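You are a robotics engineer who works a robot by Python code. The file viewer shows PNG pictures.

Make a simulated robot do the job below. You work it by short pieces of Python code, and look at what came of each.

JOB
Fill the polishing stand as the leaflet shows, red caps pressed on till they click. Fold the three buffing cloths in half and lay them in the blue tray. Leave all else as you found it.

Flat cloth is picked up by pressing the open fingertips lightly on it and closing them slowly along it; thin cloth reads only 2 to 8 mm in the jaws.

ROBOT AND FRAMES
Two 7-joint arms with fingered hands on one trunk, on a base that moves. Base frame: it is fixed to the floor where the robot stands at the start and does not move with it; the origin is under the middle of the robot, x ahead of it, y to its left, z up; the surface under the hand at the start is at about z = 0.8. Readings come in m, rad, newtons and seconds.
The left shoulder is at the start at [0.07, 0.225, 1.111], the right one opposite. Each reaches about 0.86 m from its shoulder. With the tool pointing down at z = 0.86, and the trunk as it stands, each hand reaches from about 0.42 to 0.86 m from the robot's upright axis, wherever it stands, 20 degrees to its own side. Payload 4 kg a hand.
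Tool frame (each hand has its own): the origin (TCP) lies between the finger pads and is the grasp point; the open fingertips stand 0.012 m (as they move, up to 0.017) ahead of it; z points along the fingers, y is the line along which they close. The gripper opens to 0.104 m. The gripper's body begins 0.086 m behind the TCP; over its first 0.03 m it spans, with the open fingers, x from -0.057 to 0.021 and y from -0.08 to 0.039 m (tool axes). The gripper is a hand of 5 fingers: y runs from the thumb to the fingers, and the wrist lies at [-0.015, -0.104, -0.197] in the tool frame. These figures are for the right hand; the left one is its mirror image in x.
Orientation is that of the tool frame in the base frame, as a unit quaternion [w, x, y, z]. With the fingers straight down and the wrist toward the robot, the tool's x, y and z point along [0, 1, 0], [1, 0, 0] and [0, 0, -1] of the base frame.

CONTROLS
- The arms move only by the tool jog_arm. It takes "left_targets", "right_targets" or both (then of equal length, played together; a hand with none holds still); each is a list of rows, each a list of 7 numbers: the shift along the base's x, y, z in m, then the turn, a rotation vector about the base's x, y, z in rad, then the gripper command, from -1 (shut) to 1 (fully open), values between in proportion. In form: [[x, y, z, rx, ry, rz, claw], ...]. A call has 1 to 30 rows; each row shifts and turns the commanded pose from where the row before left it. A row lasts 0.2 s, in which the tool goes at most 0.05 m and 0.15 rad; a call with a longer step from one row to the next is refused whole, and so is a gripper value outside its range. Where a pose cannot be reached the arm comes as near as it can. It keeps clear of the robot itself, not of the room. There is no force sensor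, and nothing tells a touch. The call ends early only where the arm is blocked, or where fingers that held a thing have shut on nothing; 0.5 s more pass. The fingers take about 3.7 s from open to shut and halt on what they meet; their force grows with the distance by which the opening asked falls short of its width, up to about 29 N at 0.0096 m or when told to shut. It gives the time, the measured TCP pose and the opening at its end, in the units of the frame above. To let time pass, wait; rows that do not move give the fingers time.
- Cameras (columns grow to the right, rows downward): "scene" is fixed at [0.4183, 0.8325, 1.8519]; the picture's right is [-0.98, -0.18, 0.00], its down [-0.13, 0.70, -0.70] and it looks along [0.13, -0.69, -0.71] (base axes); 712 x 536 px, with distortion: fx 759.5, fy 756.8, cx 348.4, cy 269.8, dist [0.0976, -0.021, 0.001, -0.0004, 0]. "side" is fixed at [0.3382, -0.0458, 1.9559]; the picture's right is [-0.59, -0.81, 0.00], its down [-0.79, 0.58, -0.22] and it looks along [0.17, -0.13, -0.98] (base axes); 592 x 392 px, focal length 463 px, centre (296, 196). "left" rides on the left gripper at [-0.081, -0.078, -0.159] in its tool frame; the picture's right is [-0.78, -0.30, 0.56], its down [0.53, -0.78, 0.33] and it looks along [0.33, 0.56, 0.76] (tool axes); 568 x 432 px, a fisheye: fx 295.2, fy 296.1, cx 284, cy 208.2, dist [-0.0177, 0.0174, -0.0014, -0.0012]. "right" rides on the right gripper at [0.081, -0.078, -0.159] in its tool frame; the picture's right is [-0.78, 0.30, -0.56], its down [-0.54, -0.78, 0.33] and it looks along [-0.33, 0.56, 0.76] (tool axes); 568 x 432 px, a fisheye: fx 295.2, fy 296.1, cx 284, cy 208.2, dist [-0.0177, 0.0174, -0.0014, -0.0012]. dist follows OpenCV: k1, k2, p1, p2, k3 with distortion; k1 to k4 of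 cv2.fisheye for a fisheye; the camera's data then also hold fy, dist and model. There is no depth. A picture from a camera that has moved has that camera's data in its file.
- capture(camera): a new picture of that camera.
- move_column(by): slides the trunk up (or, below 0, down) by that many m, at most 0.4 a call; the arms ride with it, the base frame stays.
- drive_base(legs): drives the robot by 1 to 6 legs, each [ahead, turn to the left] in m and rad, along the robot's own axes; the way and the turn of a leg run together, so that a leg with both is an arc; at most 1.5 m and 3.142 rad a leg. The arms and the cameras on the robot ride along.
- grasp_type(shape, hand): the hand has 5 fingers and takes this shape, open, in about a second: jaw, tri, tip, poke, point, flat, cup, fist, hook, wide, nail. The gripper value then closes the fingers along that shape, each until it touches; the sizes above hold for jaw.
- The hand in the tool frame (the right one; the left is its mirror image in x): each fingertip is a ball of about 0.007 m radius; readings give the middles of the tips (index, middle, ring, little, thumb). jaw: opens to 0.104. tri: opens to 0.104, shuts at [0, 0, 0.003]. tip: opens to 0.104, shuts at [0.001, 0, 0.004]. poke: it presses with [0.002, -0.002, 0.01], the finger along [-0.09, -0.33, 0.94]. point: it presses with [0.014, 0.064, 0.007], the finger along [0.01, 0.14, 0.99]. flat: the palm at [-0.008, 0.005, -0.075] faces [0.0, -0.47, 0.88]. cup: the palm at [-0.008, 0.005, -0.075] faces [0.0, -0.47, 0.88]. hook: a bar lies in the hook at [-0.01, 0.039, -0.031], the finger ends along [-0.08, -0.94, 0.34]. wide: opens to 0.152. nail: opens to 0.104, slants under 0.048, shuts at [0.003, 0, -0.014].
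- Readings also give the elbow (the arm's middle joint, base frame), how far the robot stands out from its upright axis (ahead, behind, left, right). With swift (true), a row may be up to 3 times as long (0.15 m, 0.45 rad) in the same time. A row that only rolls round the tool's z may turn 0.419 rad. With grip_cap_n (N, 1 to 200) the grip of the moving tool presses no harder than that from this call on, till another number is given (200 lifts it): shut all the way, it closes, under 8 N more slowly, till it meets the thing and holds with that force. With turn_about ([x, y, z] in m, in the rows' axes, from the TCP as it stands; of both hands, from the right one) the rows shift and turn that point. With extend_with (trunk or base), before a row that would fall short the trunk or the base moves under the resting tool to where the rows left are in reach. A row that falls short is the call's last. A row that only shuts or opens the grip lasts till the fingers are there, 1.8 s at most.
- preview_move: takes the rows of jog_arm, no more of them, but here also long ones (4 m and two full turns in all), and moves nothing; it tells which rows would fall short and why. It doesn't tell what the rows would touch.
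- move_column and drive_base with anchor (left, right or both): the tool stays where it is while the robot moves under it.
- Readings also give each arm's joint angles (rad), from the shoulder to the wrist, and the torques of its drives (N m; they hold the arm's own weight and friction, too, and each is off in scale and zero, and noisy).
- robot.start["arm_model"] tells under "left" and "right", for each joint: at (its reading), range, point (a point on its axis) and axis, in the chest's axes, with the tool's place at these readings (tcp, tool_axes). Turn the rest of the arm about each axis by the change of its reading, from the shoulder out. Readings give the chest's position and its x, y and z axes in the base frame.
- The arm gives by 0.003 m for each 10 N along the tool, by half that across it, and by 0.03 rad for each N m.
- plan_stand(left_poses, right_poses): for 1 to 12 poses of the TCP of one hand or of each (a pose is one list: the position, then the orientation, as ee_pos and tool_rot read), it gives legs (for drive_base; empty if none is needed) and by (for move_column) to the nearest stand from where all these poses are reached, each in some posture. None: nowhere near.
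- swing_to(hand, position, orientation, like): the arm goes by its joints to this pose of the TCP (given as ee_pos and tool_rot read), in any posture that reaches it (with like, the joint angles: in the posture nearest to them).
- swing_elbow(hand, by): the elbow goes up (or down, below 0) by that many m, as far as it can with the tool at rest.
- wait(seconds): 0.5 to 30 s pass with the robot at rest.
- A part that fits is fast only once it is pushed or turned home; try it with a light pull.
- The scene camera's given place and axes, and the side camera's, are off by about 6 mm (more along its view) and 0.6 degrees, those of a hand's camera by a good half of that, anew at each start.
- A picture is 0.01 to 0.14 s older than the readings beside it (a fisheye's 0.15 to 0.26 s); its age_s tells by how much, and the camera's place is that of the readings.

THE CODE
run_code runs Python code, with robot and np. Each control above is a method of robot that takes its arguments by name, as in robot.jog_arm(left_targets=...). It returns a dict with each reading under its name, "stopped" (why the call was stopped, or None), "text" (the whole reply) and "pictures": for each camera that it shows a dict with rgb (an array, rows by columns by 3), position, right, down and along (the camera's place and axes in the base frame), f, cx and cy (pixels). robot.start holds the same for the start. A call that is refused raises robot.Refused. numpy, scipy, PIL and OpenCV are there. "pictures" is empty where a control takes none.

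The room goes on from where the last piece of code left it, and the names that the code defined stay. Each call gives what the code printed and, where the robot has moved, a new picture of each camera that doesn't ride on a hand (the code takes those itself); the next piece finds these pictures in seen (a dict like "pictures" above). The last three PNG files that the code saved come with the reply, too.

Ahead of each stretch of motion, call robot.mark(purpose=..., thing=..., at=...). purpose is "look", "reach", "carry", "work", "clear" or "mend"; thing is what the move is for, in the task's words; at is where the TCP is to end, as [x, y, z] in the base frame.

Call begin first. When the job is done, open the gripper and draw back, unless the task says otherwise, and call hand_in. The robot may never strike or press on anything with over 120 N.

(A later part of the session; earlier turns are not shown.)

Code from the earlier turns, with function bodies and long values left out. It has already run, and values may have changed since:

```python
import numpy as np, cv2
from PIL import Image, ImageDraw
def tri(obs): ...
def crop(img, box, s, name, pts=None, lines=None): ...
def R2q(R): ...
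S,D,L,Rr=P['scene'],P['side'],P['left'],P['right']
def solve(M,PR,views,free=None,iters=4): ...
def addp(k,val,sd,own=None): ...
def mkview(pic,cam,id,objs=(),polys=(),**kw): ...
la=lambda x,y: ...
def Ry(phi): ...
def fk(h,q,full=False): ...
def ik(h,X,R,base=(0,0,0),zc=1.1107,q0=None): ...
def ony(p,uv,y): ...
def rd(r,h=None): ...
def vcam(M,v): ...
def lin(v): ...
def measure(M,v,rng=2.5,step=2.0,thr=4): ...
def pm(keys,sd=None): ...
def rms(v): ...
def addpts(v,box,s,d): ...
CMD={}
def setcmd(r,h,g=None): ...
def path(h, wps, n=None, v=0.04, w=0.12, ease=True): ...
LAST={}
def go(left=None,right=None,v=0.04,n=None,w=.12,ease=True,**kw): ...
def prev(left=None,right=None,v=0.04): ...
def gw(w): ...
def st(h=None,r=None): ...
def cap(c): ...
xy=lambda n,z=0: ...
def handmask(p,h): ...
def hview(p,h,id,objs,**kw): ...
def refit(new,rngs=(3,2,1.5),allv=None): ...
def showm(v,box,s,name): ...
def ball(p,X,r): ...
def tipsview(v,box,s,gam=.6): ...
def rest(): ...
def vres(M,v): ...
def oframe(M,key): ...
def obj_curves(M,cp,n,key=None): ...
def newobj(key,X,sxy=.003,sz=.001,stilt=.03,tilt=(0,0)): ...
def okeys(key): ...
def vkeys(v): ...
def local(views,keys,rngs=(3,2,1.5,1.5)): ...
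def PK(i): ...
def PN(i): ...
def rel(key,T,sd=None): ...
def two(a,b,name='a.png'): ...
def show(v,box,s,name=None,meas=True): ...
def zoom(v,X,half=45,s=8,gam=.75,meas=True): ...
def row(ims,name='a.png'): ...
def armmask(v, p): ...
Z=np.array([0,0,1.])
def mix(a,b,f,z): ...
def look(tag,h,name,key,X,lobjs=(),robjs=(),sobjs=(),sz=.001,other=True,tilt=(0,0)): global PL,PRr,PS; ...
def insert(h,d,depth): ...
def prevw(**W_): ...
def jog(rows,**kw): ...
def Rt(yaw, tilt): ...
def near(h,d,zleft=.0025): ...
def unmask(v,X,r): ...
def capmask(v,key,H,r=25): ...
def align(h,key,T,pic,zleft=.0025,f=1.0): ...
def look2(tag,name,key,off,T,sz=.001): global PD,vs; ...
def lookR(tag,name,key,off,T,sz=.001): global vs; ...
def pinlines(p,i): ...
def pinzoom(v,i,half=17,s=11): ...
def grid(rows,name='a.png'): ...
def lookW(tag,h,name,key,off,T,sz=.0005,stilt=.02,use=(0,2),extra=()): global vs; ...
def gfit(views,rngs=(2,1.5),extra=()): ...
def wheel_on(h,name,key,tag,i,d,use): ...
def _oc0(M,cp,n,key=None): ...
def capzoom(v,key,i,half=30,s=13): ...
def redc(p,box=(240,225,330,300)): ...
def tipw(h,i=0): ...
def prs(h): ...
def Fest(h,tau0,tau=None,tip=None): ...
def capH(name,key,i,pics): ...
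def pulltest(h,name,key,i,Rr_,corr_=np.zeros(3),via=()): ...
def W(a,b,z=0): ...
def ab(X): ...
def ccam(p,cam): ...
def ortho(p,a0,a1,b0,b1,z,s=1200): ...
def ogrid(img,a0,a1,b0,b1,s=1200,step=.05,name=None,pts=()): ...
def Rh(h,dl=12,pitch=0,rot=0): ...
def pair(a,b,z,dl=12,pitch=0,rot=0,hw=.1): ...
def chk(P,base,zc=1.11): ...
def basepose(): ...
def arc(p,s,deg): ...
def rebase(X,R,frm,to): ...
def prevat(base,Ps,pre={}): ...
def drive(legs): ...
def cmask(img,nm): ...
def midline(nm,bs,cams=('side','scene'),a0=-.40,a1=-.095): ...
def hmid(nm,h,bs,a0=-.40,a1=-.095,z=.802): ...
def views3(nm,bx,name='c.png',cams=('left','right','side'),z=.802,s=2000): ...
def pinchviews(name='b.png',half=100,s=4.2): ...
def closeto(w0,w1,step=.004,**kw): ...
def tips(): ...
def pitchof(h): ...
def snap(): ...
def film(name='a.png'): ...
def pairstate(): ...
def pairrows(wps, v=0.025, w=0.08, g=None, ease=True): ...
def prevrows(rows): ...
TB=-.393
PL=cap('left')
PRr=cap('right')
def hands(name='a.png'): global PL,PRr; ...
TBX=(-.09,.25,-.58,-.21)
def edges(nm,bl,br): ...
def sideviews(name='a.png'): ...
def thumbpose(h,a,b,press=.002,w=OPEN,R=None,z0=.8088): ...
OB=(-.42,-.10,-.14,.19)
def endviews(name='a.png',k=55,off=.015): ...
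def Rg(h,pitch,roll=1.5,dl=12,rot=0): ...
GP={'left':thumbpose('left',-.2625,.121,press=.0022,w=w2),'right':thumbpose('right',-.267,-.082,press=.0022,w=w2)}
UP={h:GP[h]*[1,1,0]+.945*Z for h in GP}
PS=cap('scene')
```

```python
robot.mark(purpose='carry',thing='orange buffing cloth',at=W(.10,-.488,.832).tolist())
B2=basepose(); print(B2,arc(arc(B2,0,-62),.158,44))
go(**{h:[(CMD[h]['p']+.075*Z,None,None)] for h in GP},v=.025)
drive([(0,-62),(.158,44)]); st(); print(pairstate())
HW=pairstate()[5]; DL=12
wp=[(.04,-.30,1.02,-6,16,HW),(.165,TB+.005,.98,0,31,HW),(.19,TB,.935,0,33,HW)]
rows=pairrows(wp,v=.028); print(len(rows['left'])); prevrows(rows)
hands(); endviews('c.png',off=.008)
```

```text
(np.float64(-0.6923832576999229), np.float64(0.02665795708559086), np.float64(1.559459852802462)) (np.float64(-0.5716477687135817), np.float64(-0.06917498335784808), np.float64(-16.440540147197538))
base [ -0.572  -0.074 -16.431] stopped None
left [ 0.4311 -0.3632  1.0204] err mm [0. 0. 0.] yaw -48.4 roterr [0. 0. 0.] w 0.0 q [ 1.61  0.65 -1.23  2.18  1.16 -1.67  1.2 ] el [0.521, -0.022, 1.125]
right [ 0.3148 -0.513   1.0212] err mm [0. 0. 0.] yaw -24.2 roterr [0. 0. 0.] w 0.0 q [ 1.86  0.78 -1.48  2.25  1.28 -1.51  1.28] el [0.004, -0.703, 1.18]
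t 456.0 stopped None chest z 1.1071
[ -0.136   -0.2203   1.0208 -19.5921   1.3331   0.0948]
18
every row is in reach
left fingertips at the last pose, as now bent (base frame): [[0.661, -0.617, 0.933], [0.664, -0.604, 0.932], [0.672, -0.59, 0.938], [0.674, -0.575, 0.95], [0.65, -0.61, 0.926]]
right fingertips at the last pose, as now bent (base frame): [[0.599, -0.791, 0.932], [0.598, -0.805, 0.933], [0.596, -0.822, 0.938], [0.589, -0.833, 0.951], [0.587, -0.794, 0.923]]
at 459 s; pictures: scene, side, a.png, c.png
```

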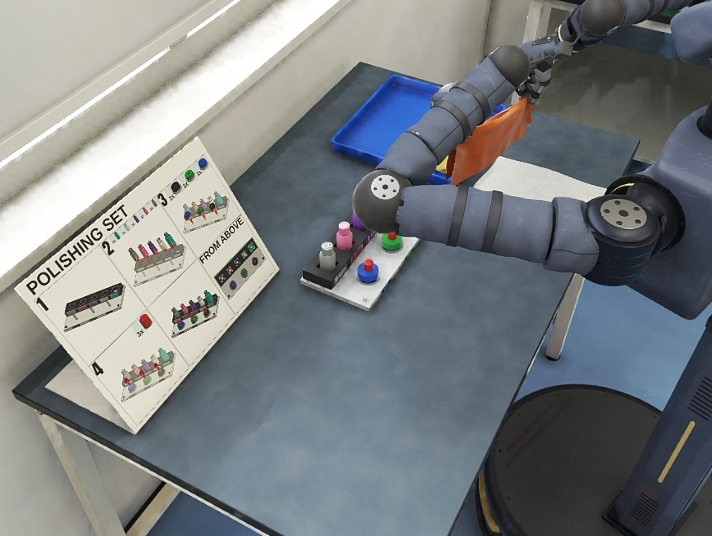

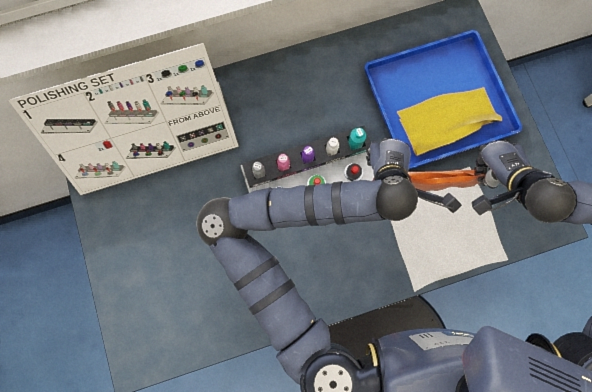

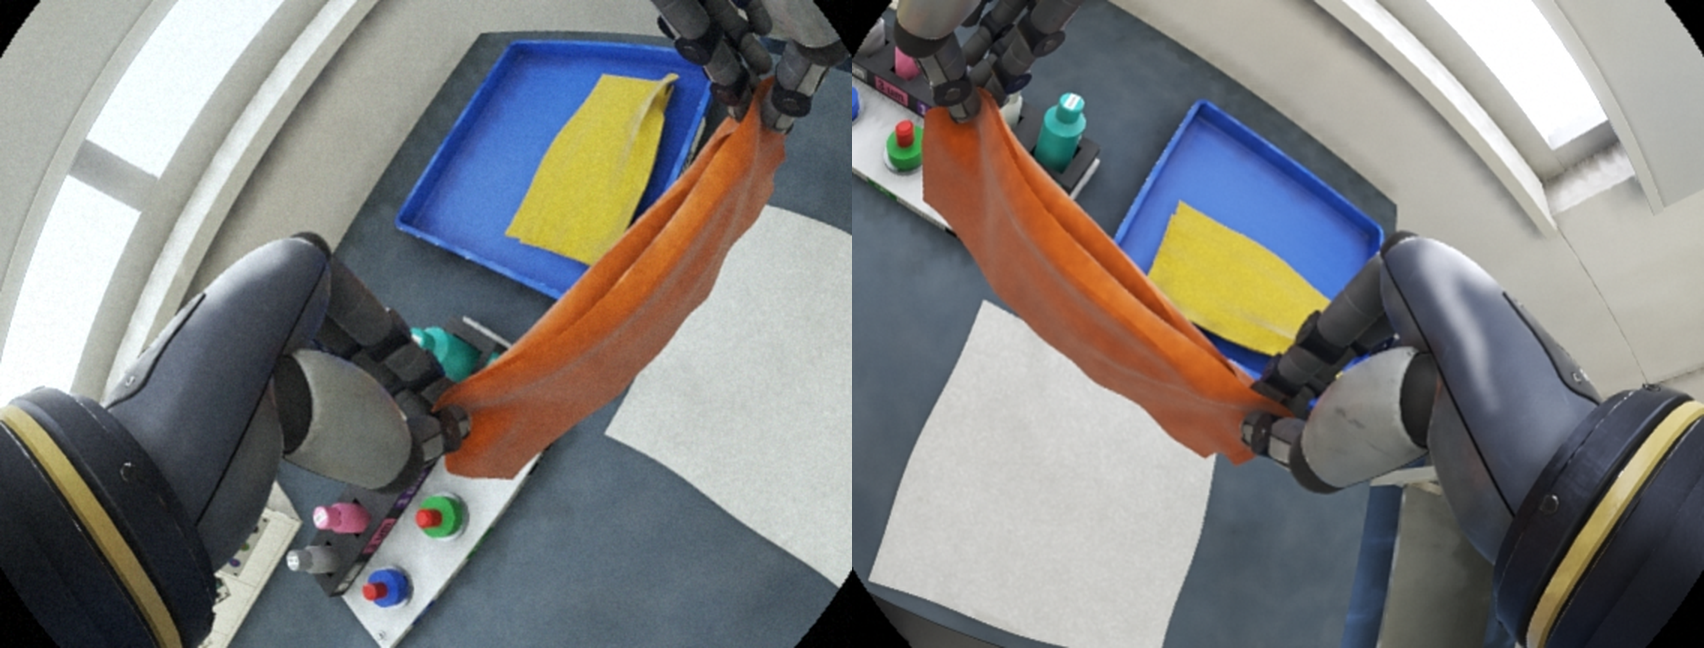

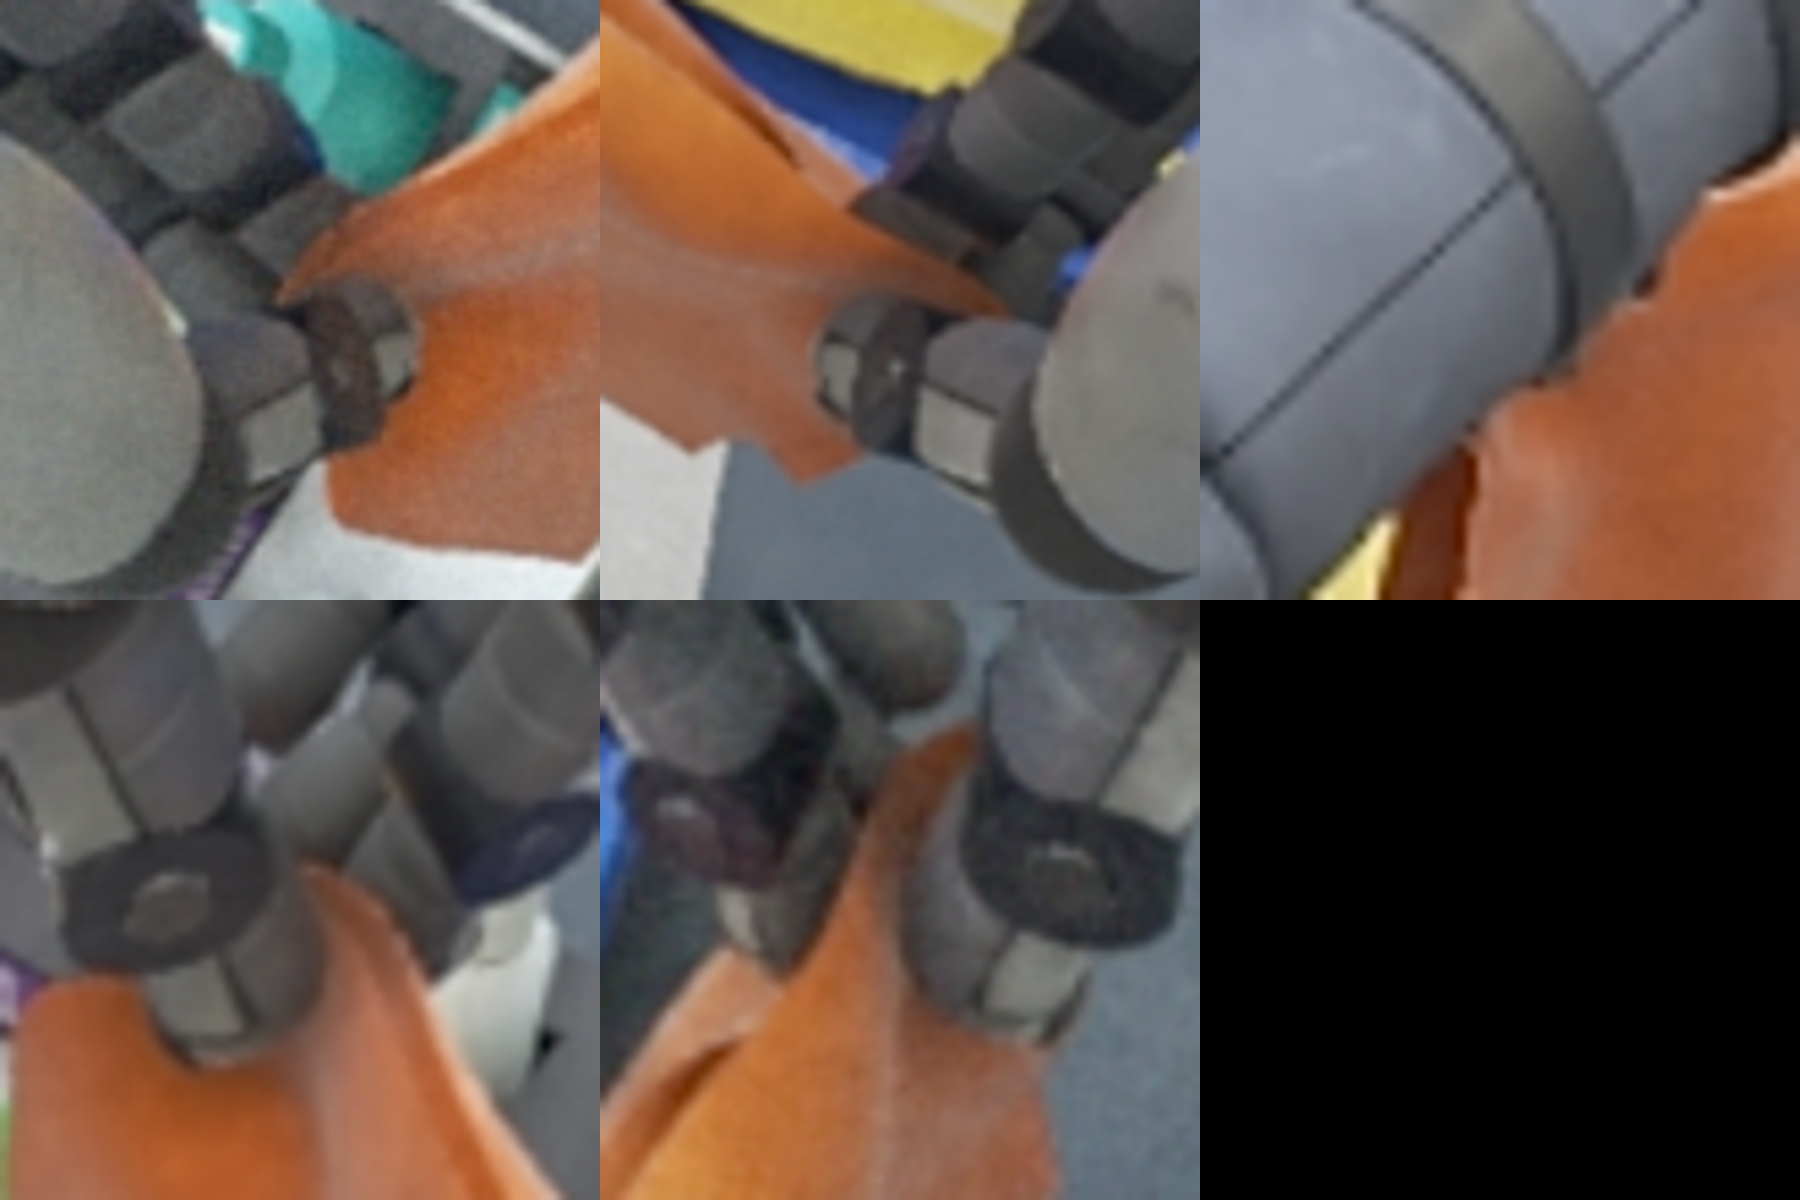

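```python
import inspect
print(pairstate(), basepose(), DL, HW, TB, TBX)
print(len(rows) if not isinstance(rows,dict) else {k:len(v) for k,v in rows.items()})
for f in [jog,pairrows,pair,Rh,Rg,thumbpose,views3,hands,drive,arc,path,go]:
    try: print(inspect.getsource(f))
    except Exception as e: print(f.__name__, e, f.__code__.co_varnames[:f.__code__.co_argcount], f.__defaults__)
```

```text
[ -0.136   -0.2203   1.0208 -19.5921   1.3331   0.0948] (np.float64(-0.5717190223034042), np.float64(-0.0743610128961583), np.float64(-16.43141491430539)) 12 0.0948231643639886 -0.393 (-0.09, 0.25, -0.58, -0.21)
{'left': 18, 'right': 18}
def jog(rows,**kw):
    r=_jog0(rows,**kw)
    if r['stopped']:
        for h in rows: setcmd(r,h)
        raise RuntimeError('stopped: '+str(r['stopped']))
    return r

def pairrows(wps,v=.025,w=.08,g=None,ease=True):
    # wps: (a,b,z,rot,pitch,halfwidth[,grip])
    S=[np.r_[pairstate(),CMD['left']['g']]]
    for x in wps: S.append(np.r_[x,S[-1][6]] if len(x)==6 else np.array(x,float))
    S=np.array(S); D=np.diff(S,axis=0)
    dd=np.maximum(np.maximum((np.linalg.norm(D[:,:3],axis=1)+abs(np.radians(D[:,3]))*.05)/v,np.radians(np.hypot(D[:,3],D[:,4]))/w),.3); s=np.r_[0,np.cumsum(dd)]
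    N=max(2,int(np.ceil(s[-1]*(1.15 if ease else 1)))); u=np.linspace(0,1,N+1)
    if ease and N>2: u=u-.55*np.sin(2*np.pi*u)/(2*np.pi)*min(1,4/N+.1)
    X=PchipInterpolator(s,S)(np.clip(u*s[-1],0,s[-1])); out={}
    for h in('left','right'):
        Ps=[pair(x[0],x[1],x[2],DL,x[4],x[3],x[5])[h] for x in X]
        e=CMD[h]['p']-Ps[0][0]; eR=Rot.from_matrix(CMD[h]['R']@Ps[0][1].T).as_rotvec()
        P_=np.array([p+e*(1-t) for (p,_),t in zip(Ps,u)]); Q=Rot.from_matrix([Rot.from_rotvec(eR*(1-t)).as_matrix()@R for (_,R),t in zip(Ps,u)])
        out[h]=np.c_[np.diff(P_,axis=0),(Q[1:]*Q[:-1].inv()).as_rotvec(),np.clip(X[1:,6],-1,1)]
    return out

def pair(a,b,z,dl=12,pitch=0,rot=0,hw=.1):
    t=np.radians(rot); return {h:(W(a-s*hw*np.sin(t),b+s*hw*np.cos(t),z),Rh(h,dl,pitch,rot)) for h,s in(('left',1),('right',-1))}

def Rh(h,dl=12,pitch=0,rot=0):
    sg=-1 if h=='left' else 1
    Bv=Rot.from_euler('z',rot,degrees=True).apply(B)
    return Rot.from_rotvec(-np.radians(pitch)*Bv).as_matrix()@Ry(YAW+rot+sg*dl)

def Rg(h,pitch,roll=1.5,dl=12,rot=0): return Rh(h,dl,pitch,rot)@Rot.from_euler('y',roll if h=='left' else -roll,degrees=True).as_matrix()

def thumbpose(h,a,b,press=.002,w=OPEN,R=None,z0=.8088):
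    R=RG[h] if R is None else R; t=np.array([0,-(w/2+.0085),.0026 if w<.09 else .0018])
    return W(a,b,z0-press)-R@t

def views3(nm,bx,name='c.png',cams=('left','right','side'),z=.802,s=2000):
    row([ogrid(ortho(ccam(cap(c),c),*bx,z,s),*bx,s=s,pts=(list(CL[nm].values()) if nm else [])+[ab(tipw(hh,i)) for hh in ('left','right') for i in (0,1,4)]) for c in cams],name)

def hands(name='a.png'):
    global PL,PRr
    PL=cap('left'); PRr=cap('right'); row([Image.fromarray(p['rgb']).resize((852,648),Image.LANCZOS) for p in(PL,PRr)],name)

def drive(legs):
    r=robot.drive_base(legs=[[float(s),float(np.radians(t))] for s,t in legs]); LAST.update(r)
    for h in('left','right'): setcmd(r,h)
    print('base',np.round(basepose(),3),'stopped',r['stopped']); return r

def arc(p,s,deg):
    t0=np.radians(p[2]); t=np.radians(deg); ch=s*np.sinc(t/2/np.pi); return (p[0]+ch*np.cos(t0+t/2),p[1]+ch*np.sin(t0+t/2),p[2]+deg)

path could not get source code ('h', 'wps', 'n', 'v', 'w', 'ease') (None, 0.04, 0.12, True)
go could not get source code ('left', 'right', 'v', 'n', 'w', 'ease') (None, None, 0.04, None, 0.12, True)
at 459 s; pictures: none, as the robot has not moved
```

```python
robot.mark(purpose='carry',thing='orange buffing cloth',at=[float(x) for x in W(.09,TB,.832)])
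r=jog(rows)
print(pairstate()); hands('a.png'); views3(None,TBX,'c.png',z=.807)
```

```text
[ 0.19   -0.393   0.935  -0.     33.      0.0948]
at 465 s; pictures: scene, side, a.png
```

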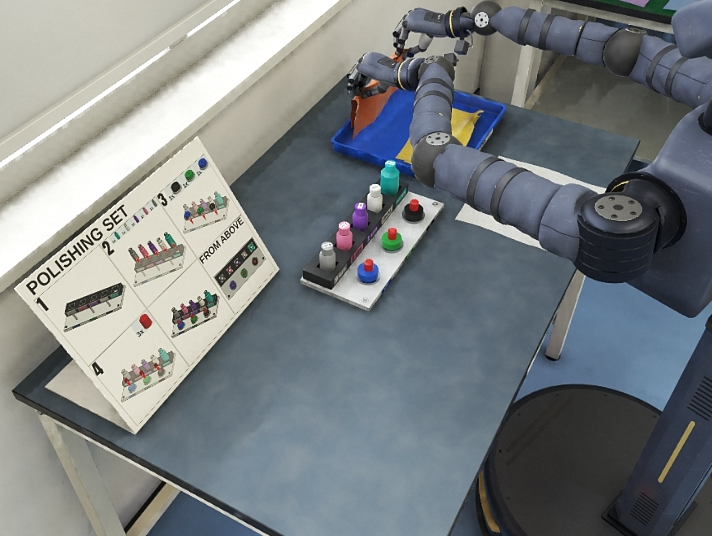

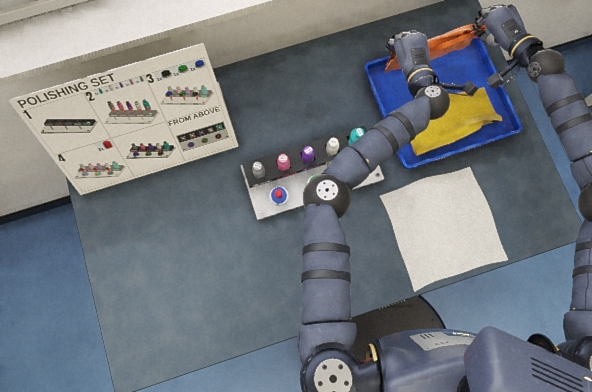

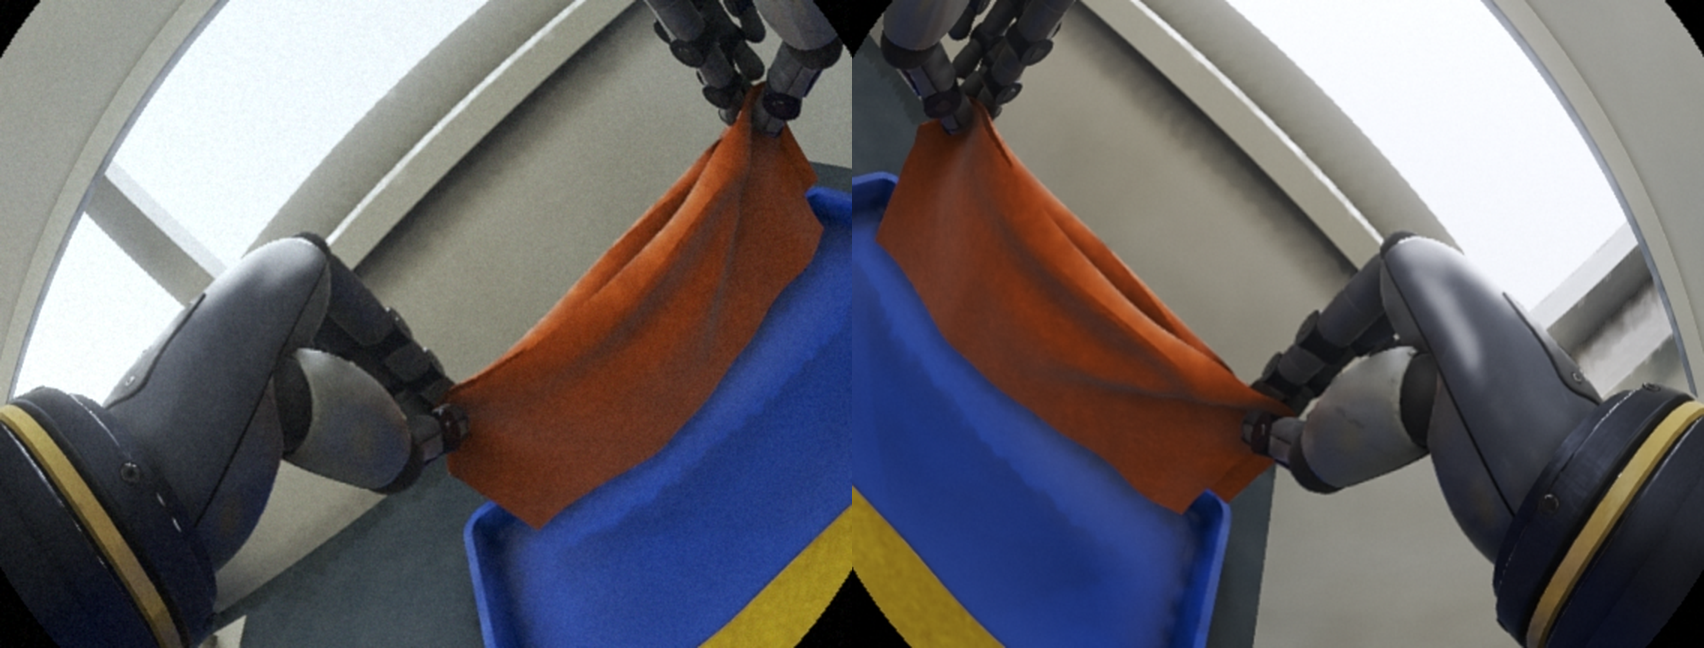

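```python
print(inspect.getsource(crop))
S=cap('scene'); D=cap('side')
def z_(p,x0,y0,x1,y1,k): return Image.fromarray(p['rgb'][y0:y1,x0:x1]).resize(((x1-x0)*k,(y1-y0)*k),Image.LANCZOS)
row([z_(S,320,30,460,170,5),z_(D,360,0,520,140,5)],'a.png')
row([z_(PL,460,40,568,200,4),z_(PRr,160,230,330,390,4),z_(PL,260,230,430,390,4),z_(PRr,0,40,108,200,4)],'b.png')
```

```text
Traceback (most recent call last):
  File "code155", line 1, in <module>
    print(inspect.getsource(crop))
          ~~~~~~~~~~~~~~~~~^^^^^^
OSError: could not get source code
at 465 s; pictures: none, as the robot has not moved
```

```python
Sc=cap('scene'); Sd=cap('side')
def z_(p,x0,y0,x1,y1,k): return Image.fromarray(p['rgb'][y0:y1,x0:x1]).resize(((x1-x0)*k,(y1-y0)*k),Image.LANCZOS)
row([z_(Sc,320,30,460,170,5),z_(Sd,360,0,520,140,5)],'a.png')
row([z_(PL,460,40,568,200,4),z_(PRr,160,230,330,390,4),z_(PL,260,230,430,390,4),z_(PRr,0,40,108,200,4)],'b.png')
```

```text
at 470 s; pictures: a.png
```

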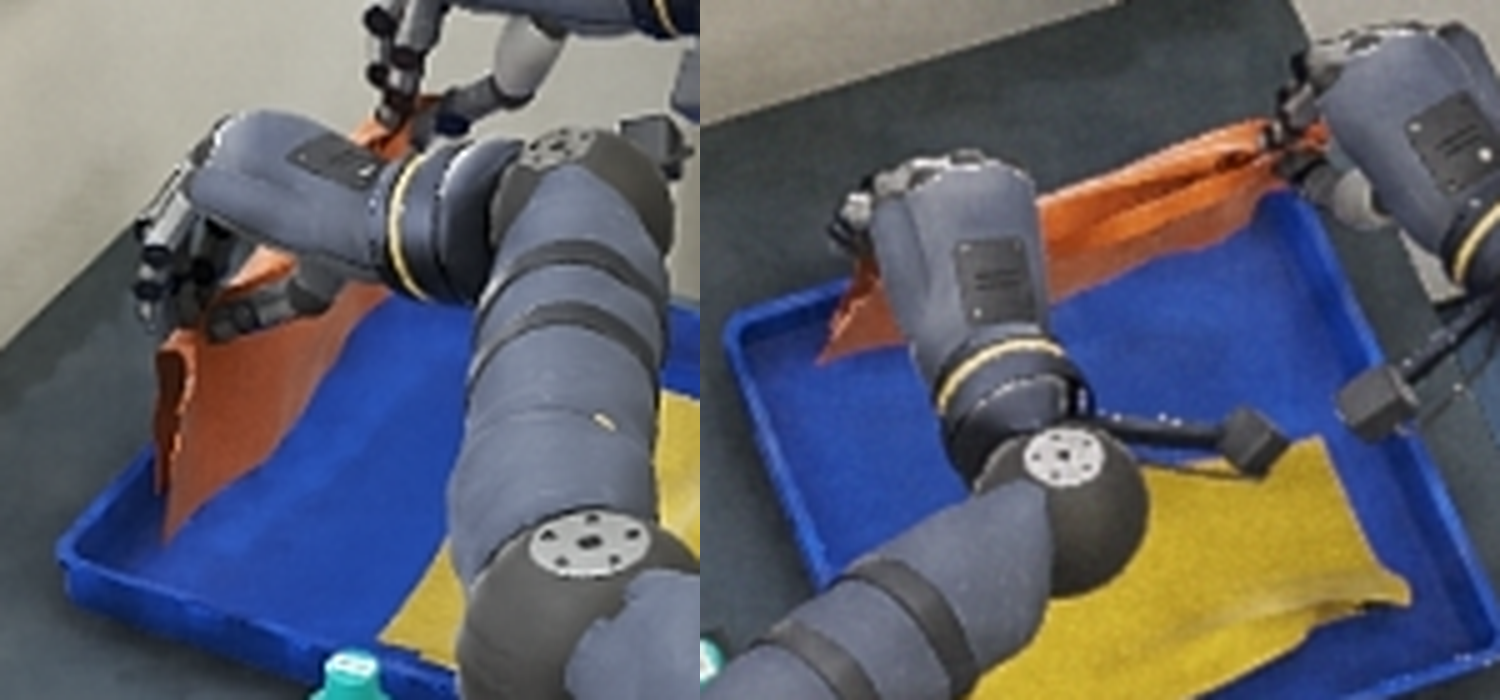

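```python
import os
print(os.getcwd(), os.listdir('.')[:30])
row([z_(PL,460,40,568,200,4),z_(PRr,160,230,330,390,4),z_(PL,260,230,430,390,4),z_(PRr,0,40,108,200,4)],'a.png')
```

```text
/workdir/runs/start0 ['now.json', '.link', 'left0.png', 'lib9.py', 'lib3.py', 'leaf.png', '.new', 'lib12.py', 'a.png', 'lib4.py', '.mark', 'lib8.py', 'c.png', 'lib11.py', 'side0.png', '.shown', 'lib10.py', 'lib6.py', 'right0.png', 'scene0.png', 'lib.py', 'lib2.py', 'printed.txt', 'lib5.py', 'lib7.py', 'pics', 'b.png']
at 470 s; pictures: none, as the robot has not moved
```

View /workdir/runs/start0/a.png

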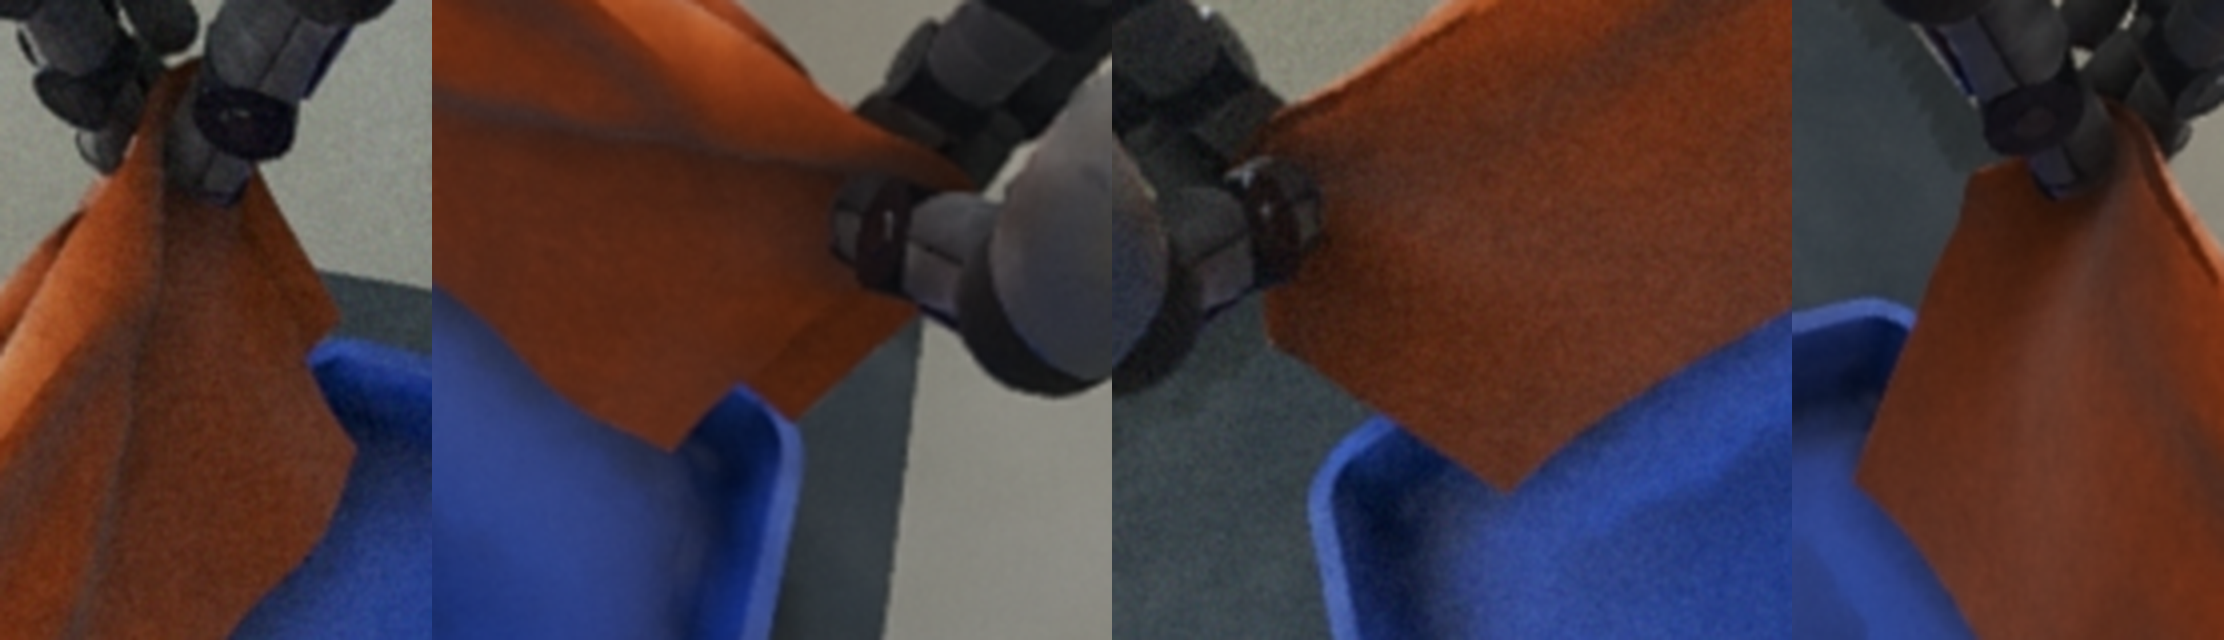

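```python
import subprocess
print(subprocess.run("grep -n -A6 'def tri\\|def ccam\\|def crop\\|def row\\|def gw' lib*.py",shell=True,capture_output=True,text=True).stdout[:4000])
```

```text
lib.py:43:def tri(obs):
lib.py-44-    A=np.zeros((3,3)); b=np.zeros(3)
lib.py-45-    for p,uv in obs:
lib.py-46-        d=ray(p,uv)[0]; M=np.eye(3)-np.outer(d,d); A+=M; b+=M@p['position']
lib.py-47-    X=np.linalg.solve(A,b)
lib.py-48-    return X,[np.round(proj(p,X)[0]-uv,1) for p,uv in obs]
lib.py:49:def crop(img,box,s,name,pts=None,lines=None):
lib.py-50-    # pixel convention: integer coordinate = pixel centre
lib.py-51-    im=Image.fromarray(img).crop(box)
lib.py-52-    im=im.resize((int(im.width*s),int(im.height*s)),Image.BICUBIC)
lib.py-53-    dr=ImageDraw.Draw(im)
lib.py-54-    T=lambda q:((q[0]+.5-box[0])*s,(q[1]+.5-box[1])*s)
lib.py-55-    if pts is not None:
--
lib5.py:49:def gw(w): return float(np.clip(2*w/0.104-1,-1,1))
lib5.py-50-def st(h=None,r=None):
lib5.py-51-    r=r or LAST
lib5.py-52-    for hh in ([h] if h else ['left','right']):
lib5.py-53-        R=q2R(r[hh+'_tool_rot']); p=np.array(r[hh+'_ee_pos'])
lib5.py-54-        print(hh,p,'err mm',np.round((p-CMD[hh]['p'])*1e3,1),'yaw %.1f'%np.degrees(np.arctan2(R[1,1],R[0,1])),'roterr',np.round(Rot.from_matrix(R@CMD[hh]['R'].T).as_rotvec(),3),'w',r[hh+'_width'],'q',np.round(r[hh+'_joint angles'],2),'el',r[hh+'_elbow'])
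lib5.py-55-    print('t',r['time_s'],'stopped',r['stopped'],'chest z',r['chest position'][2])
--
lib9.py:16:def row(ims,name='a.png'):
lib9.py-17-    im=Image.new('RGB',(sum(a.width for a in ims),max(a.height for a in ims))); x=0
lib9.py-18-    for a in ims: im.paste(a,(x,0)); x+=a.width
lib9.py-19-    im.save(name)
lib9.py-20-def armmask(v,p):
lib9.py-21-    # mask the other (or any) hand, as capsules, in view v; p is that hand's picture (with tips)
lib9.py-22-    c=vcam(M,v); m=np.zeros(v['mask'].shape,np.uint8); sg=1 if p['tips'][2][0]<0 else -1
at 470 s; pictures: none, as the robot has not moved
```

```python
for nm,l,r_ in (('nearR',(548.3,152),(219.5,342)),('nearL',(358.5,352),(15.8,160))):
    X,e=tri([(ccam(PL,'left'),l),(ccam(PRr,'right'),r_)]); print(nm,np.round(ab(X),4),round(X[2],4),e)
X,e=tri([(ccam(PL,'left'),(544.5,119.5)),(ccam(PRr,'right'),(280,309))]); print('R side kink',np.round(ab(X),4),round(X[2],4),e)
for h in('left','right'): print(h,[ (np.round(ab(tipw(h,i)),3),round(tipw(h,i)[2],3)) for i in (0,1,2,3,4)])
```

```text
nearR [ 0.1955 -0.5144] 0.8319 [array([0.3, 0.3]), array([ 0.2, -0.3])]
nearL [ 0.1869 -0.2735] 0.8262 [array([1.3, 1.7]), array([ 1.5, -1.5])]
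R side kink [ 0.1632 -0.4956] 0.9077 [array([ -5.6, -23.4]), array([-23.5,   6.6])]
left [(array([ 0.194, -0.301]), np.float64(0.932)), (array([ 0.195, -0.288]), np.float64(0.932)), (array([ 0.196, -0.271]), np.float64(0.938)), (array([ 0.192, -0.256]), np.float64(0.95)), (array([ 0.18 , -0.297]), np.float64(0.926))]
right [(array([ 0.189, -0.485]), np.float64(0.932)), (array([ 0.192, -0.499]), np.float64(0.933)), (array([ 0.195, -0.515]), np.float64(0.938)), (array([ 0.192, -0.528]), np.float64(0.951)), (array([ 0.177, -0.492]), np.float64(0.924))]
at 470 s; pictures: none, as the robot has not moved
```

```python
rows=pairrows([(.182,TB,.908,0,33,HW),(.152,TB,.879,0,33,HW),(.118,TB,.853,0,33,HW),(.092,TB,.837,0,31,HW)],v=.012)
print(prevrows(rows))
r=jog(rows)
print(pairstate()); hands('a.png'); views3(None,TBX,'c.png',z=.807)
```

```text
every row is in reach
left fingertips at the last pose, as now bent (base frame): [[0.568, -0.587, 0.834], [0.572, -0.574, 0.834], [0.579, -0.559, 0.84], [0.581, -0.545, 0.852], [0.556, -0.58, 0.828]]
right fingertips at the last pose, as now bent (base frame): [[0.506, -0.761, 0.834], [0.505, -0.775, 0.834], [0.503, -0.791, 0.84], [0.497, -0.803, 0.853], [0.493, -0.763, 0.826]]
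None
[ 0.092  -0.393   0.837   0.     31.      0.0948]
at 478 s; pictures: scene, side, a.png
```

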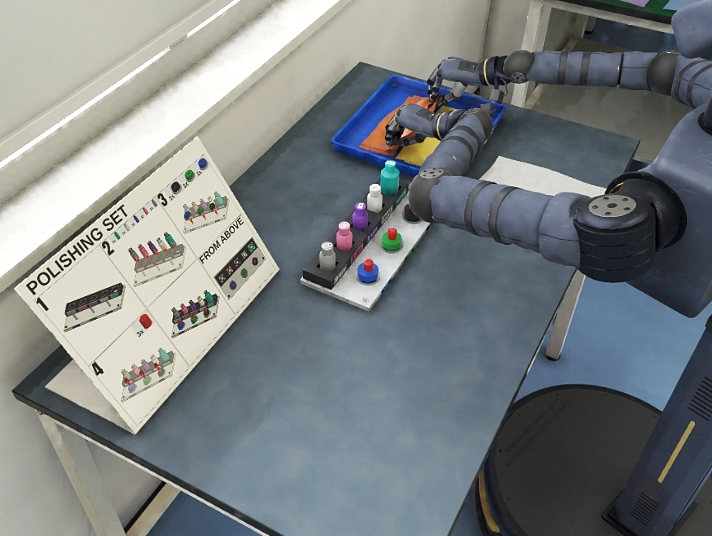

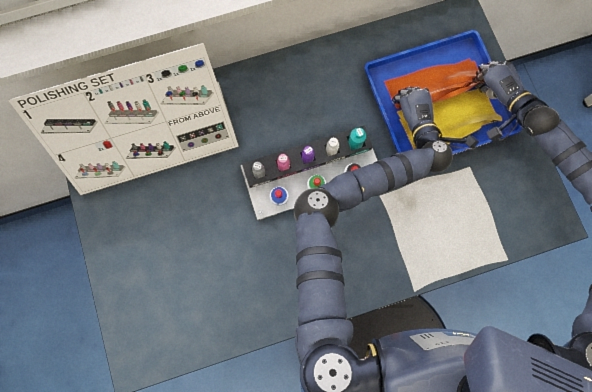

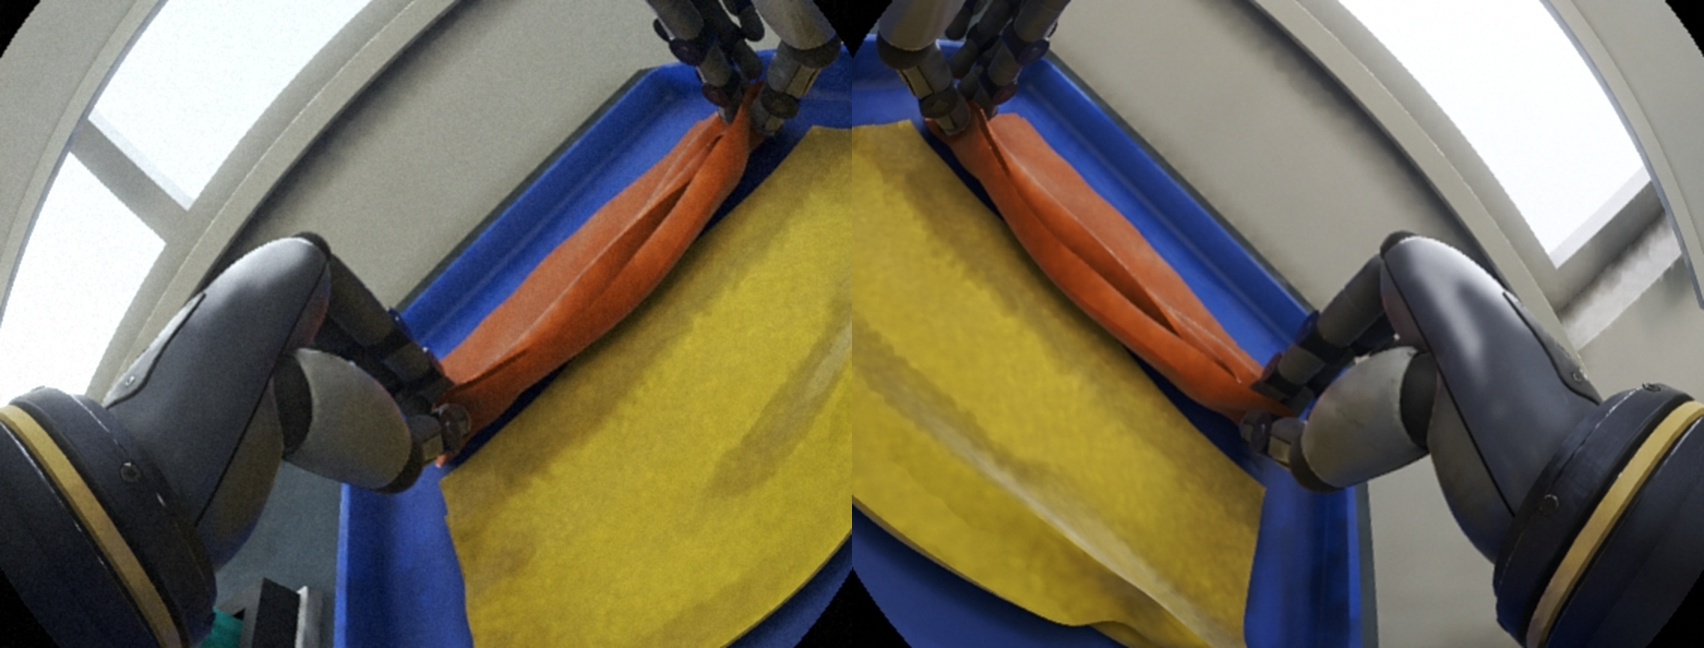

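View /workdir/runs/start0/c.png

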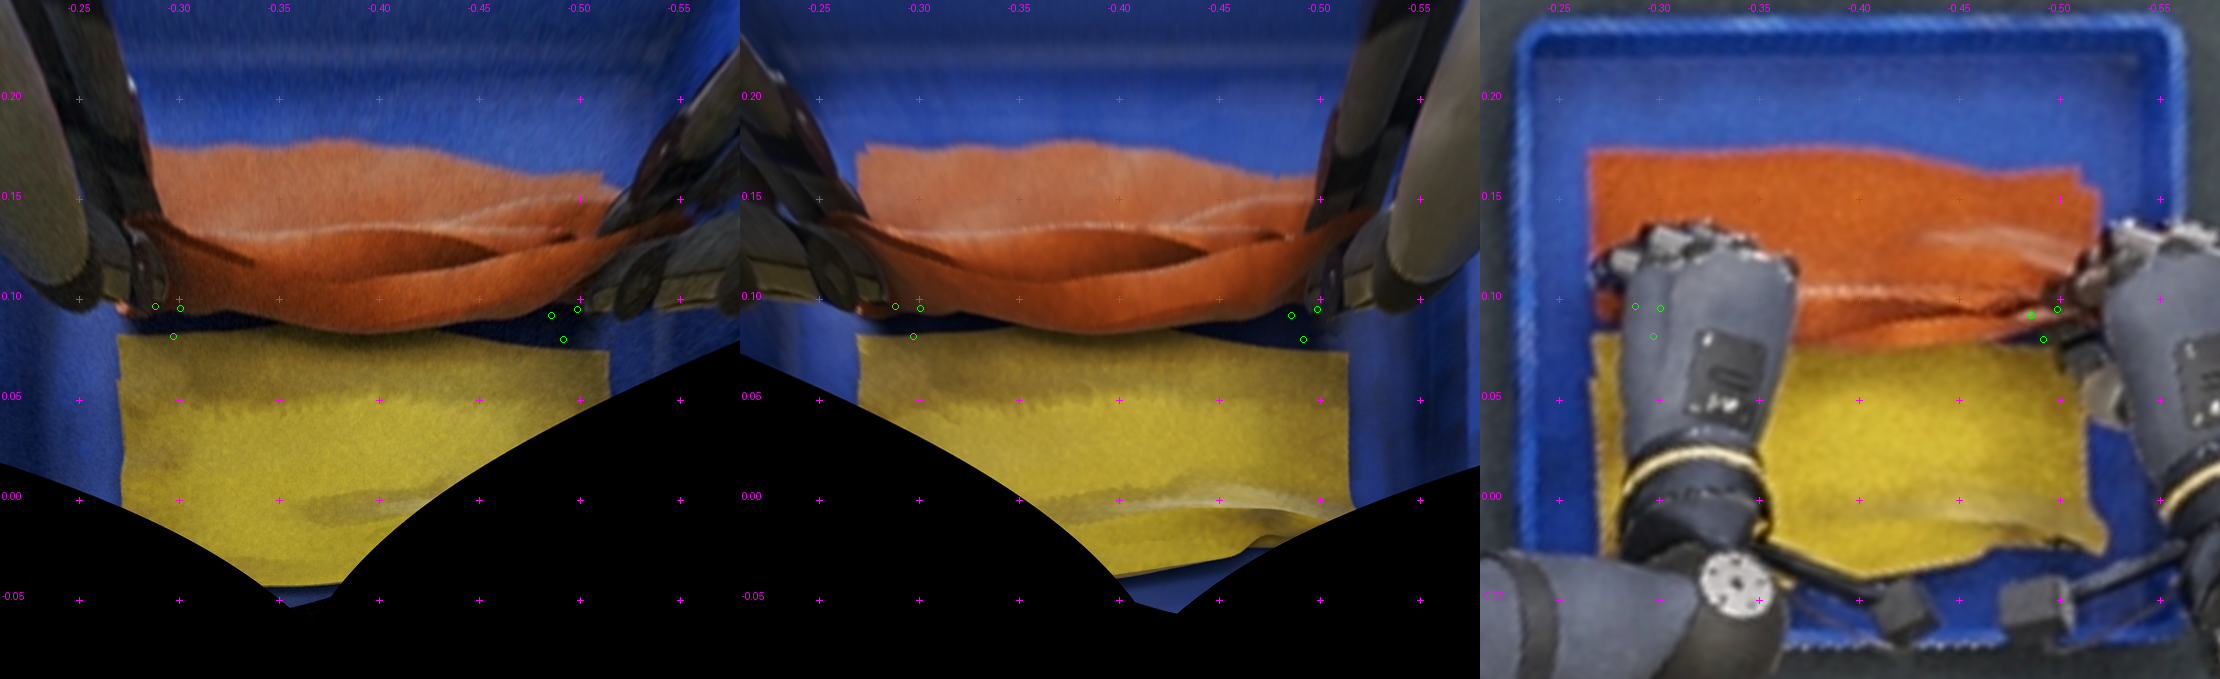

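```python
rows=pairrows([(.081,TB,.831,0,31,HW+.004)],v=.006)
r=jog(rows)
print(pairstate(), r['left_width'], r['right_width']); hands('a.png'); views3(None,TBX,'c.png',z=.807)
```

```text
[ 0.081  -0.393   0.831   0.     31.      0.0988] 0.0 0.0
at 479 s; pictures: scene, side, a.png
```

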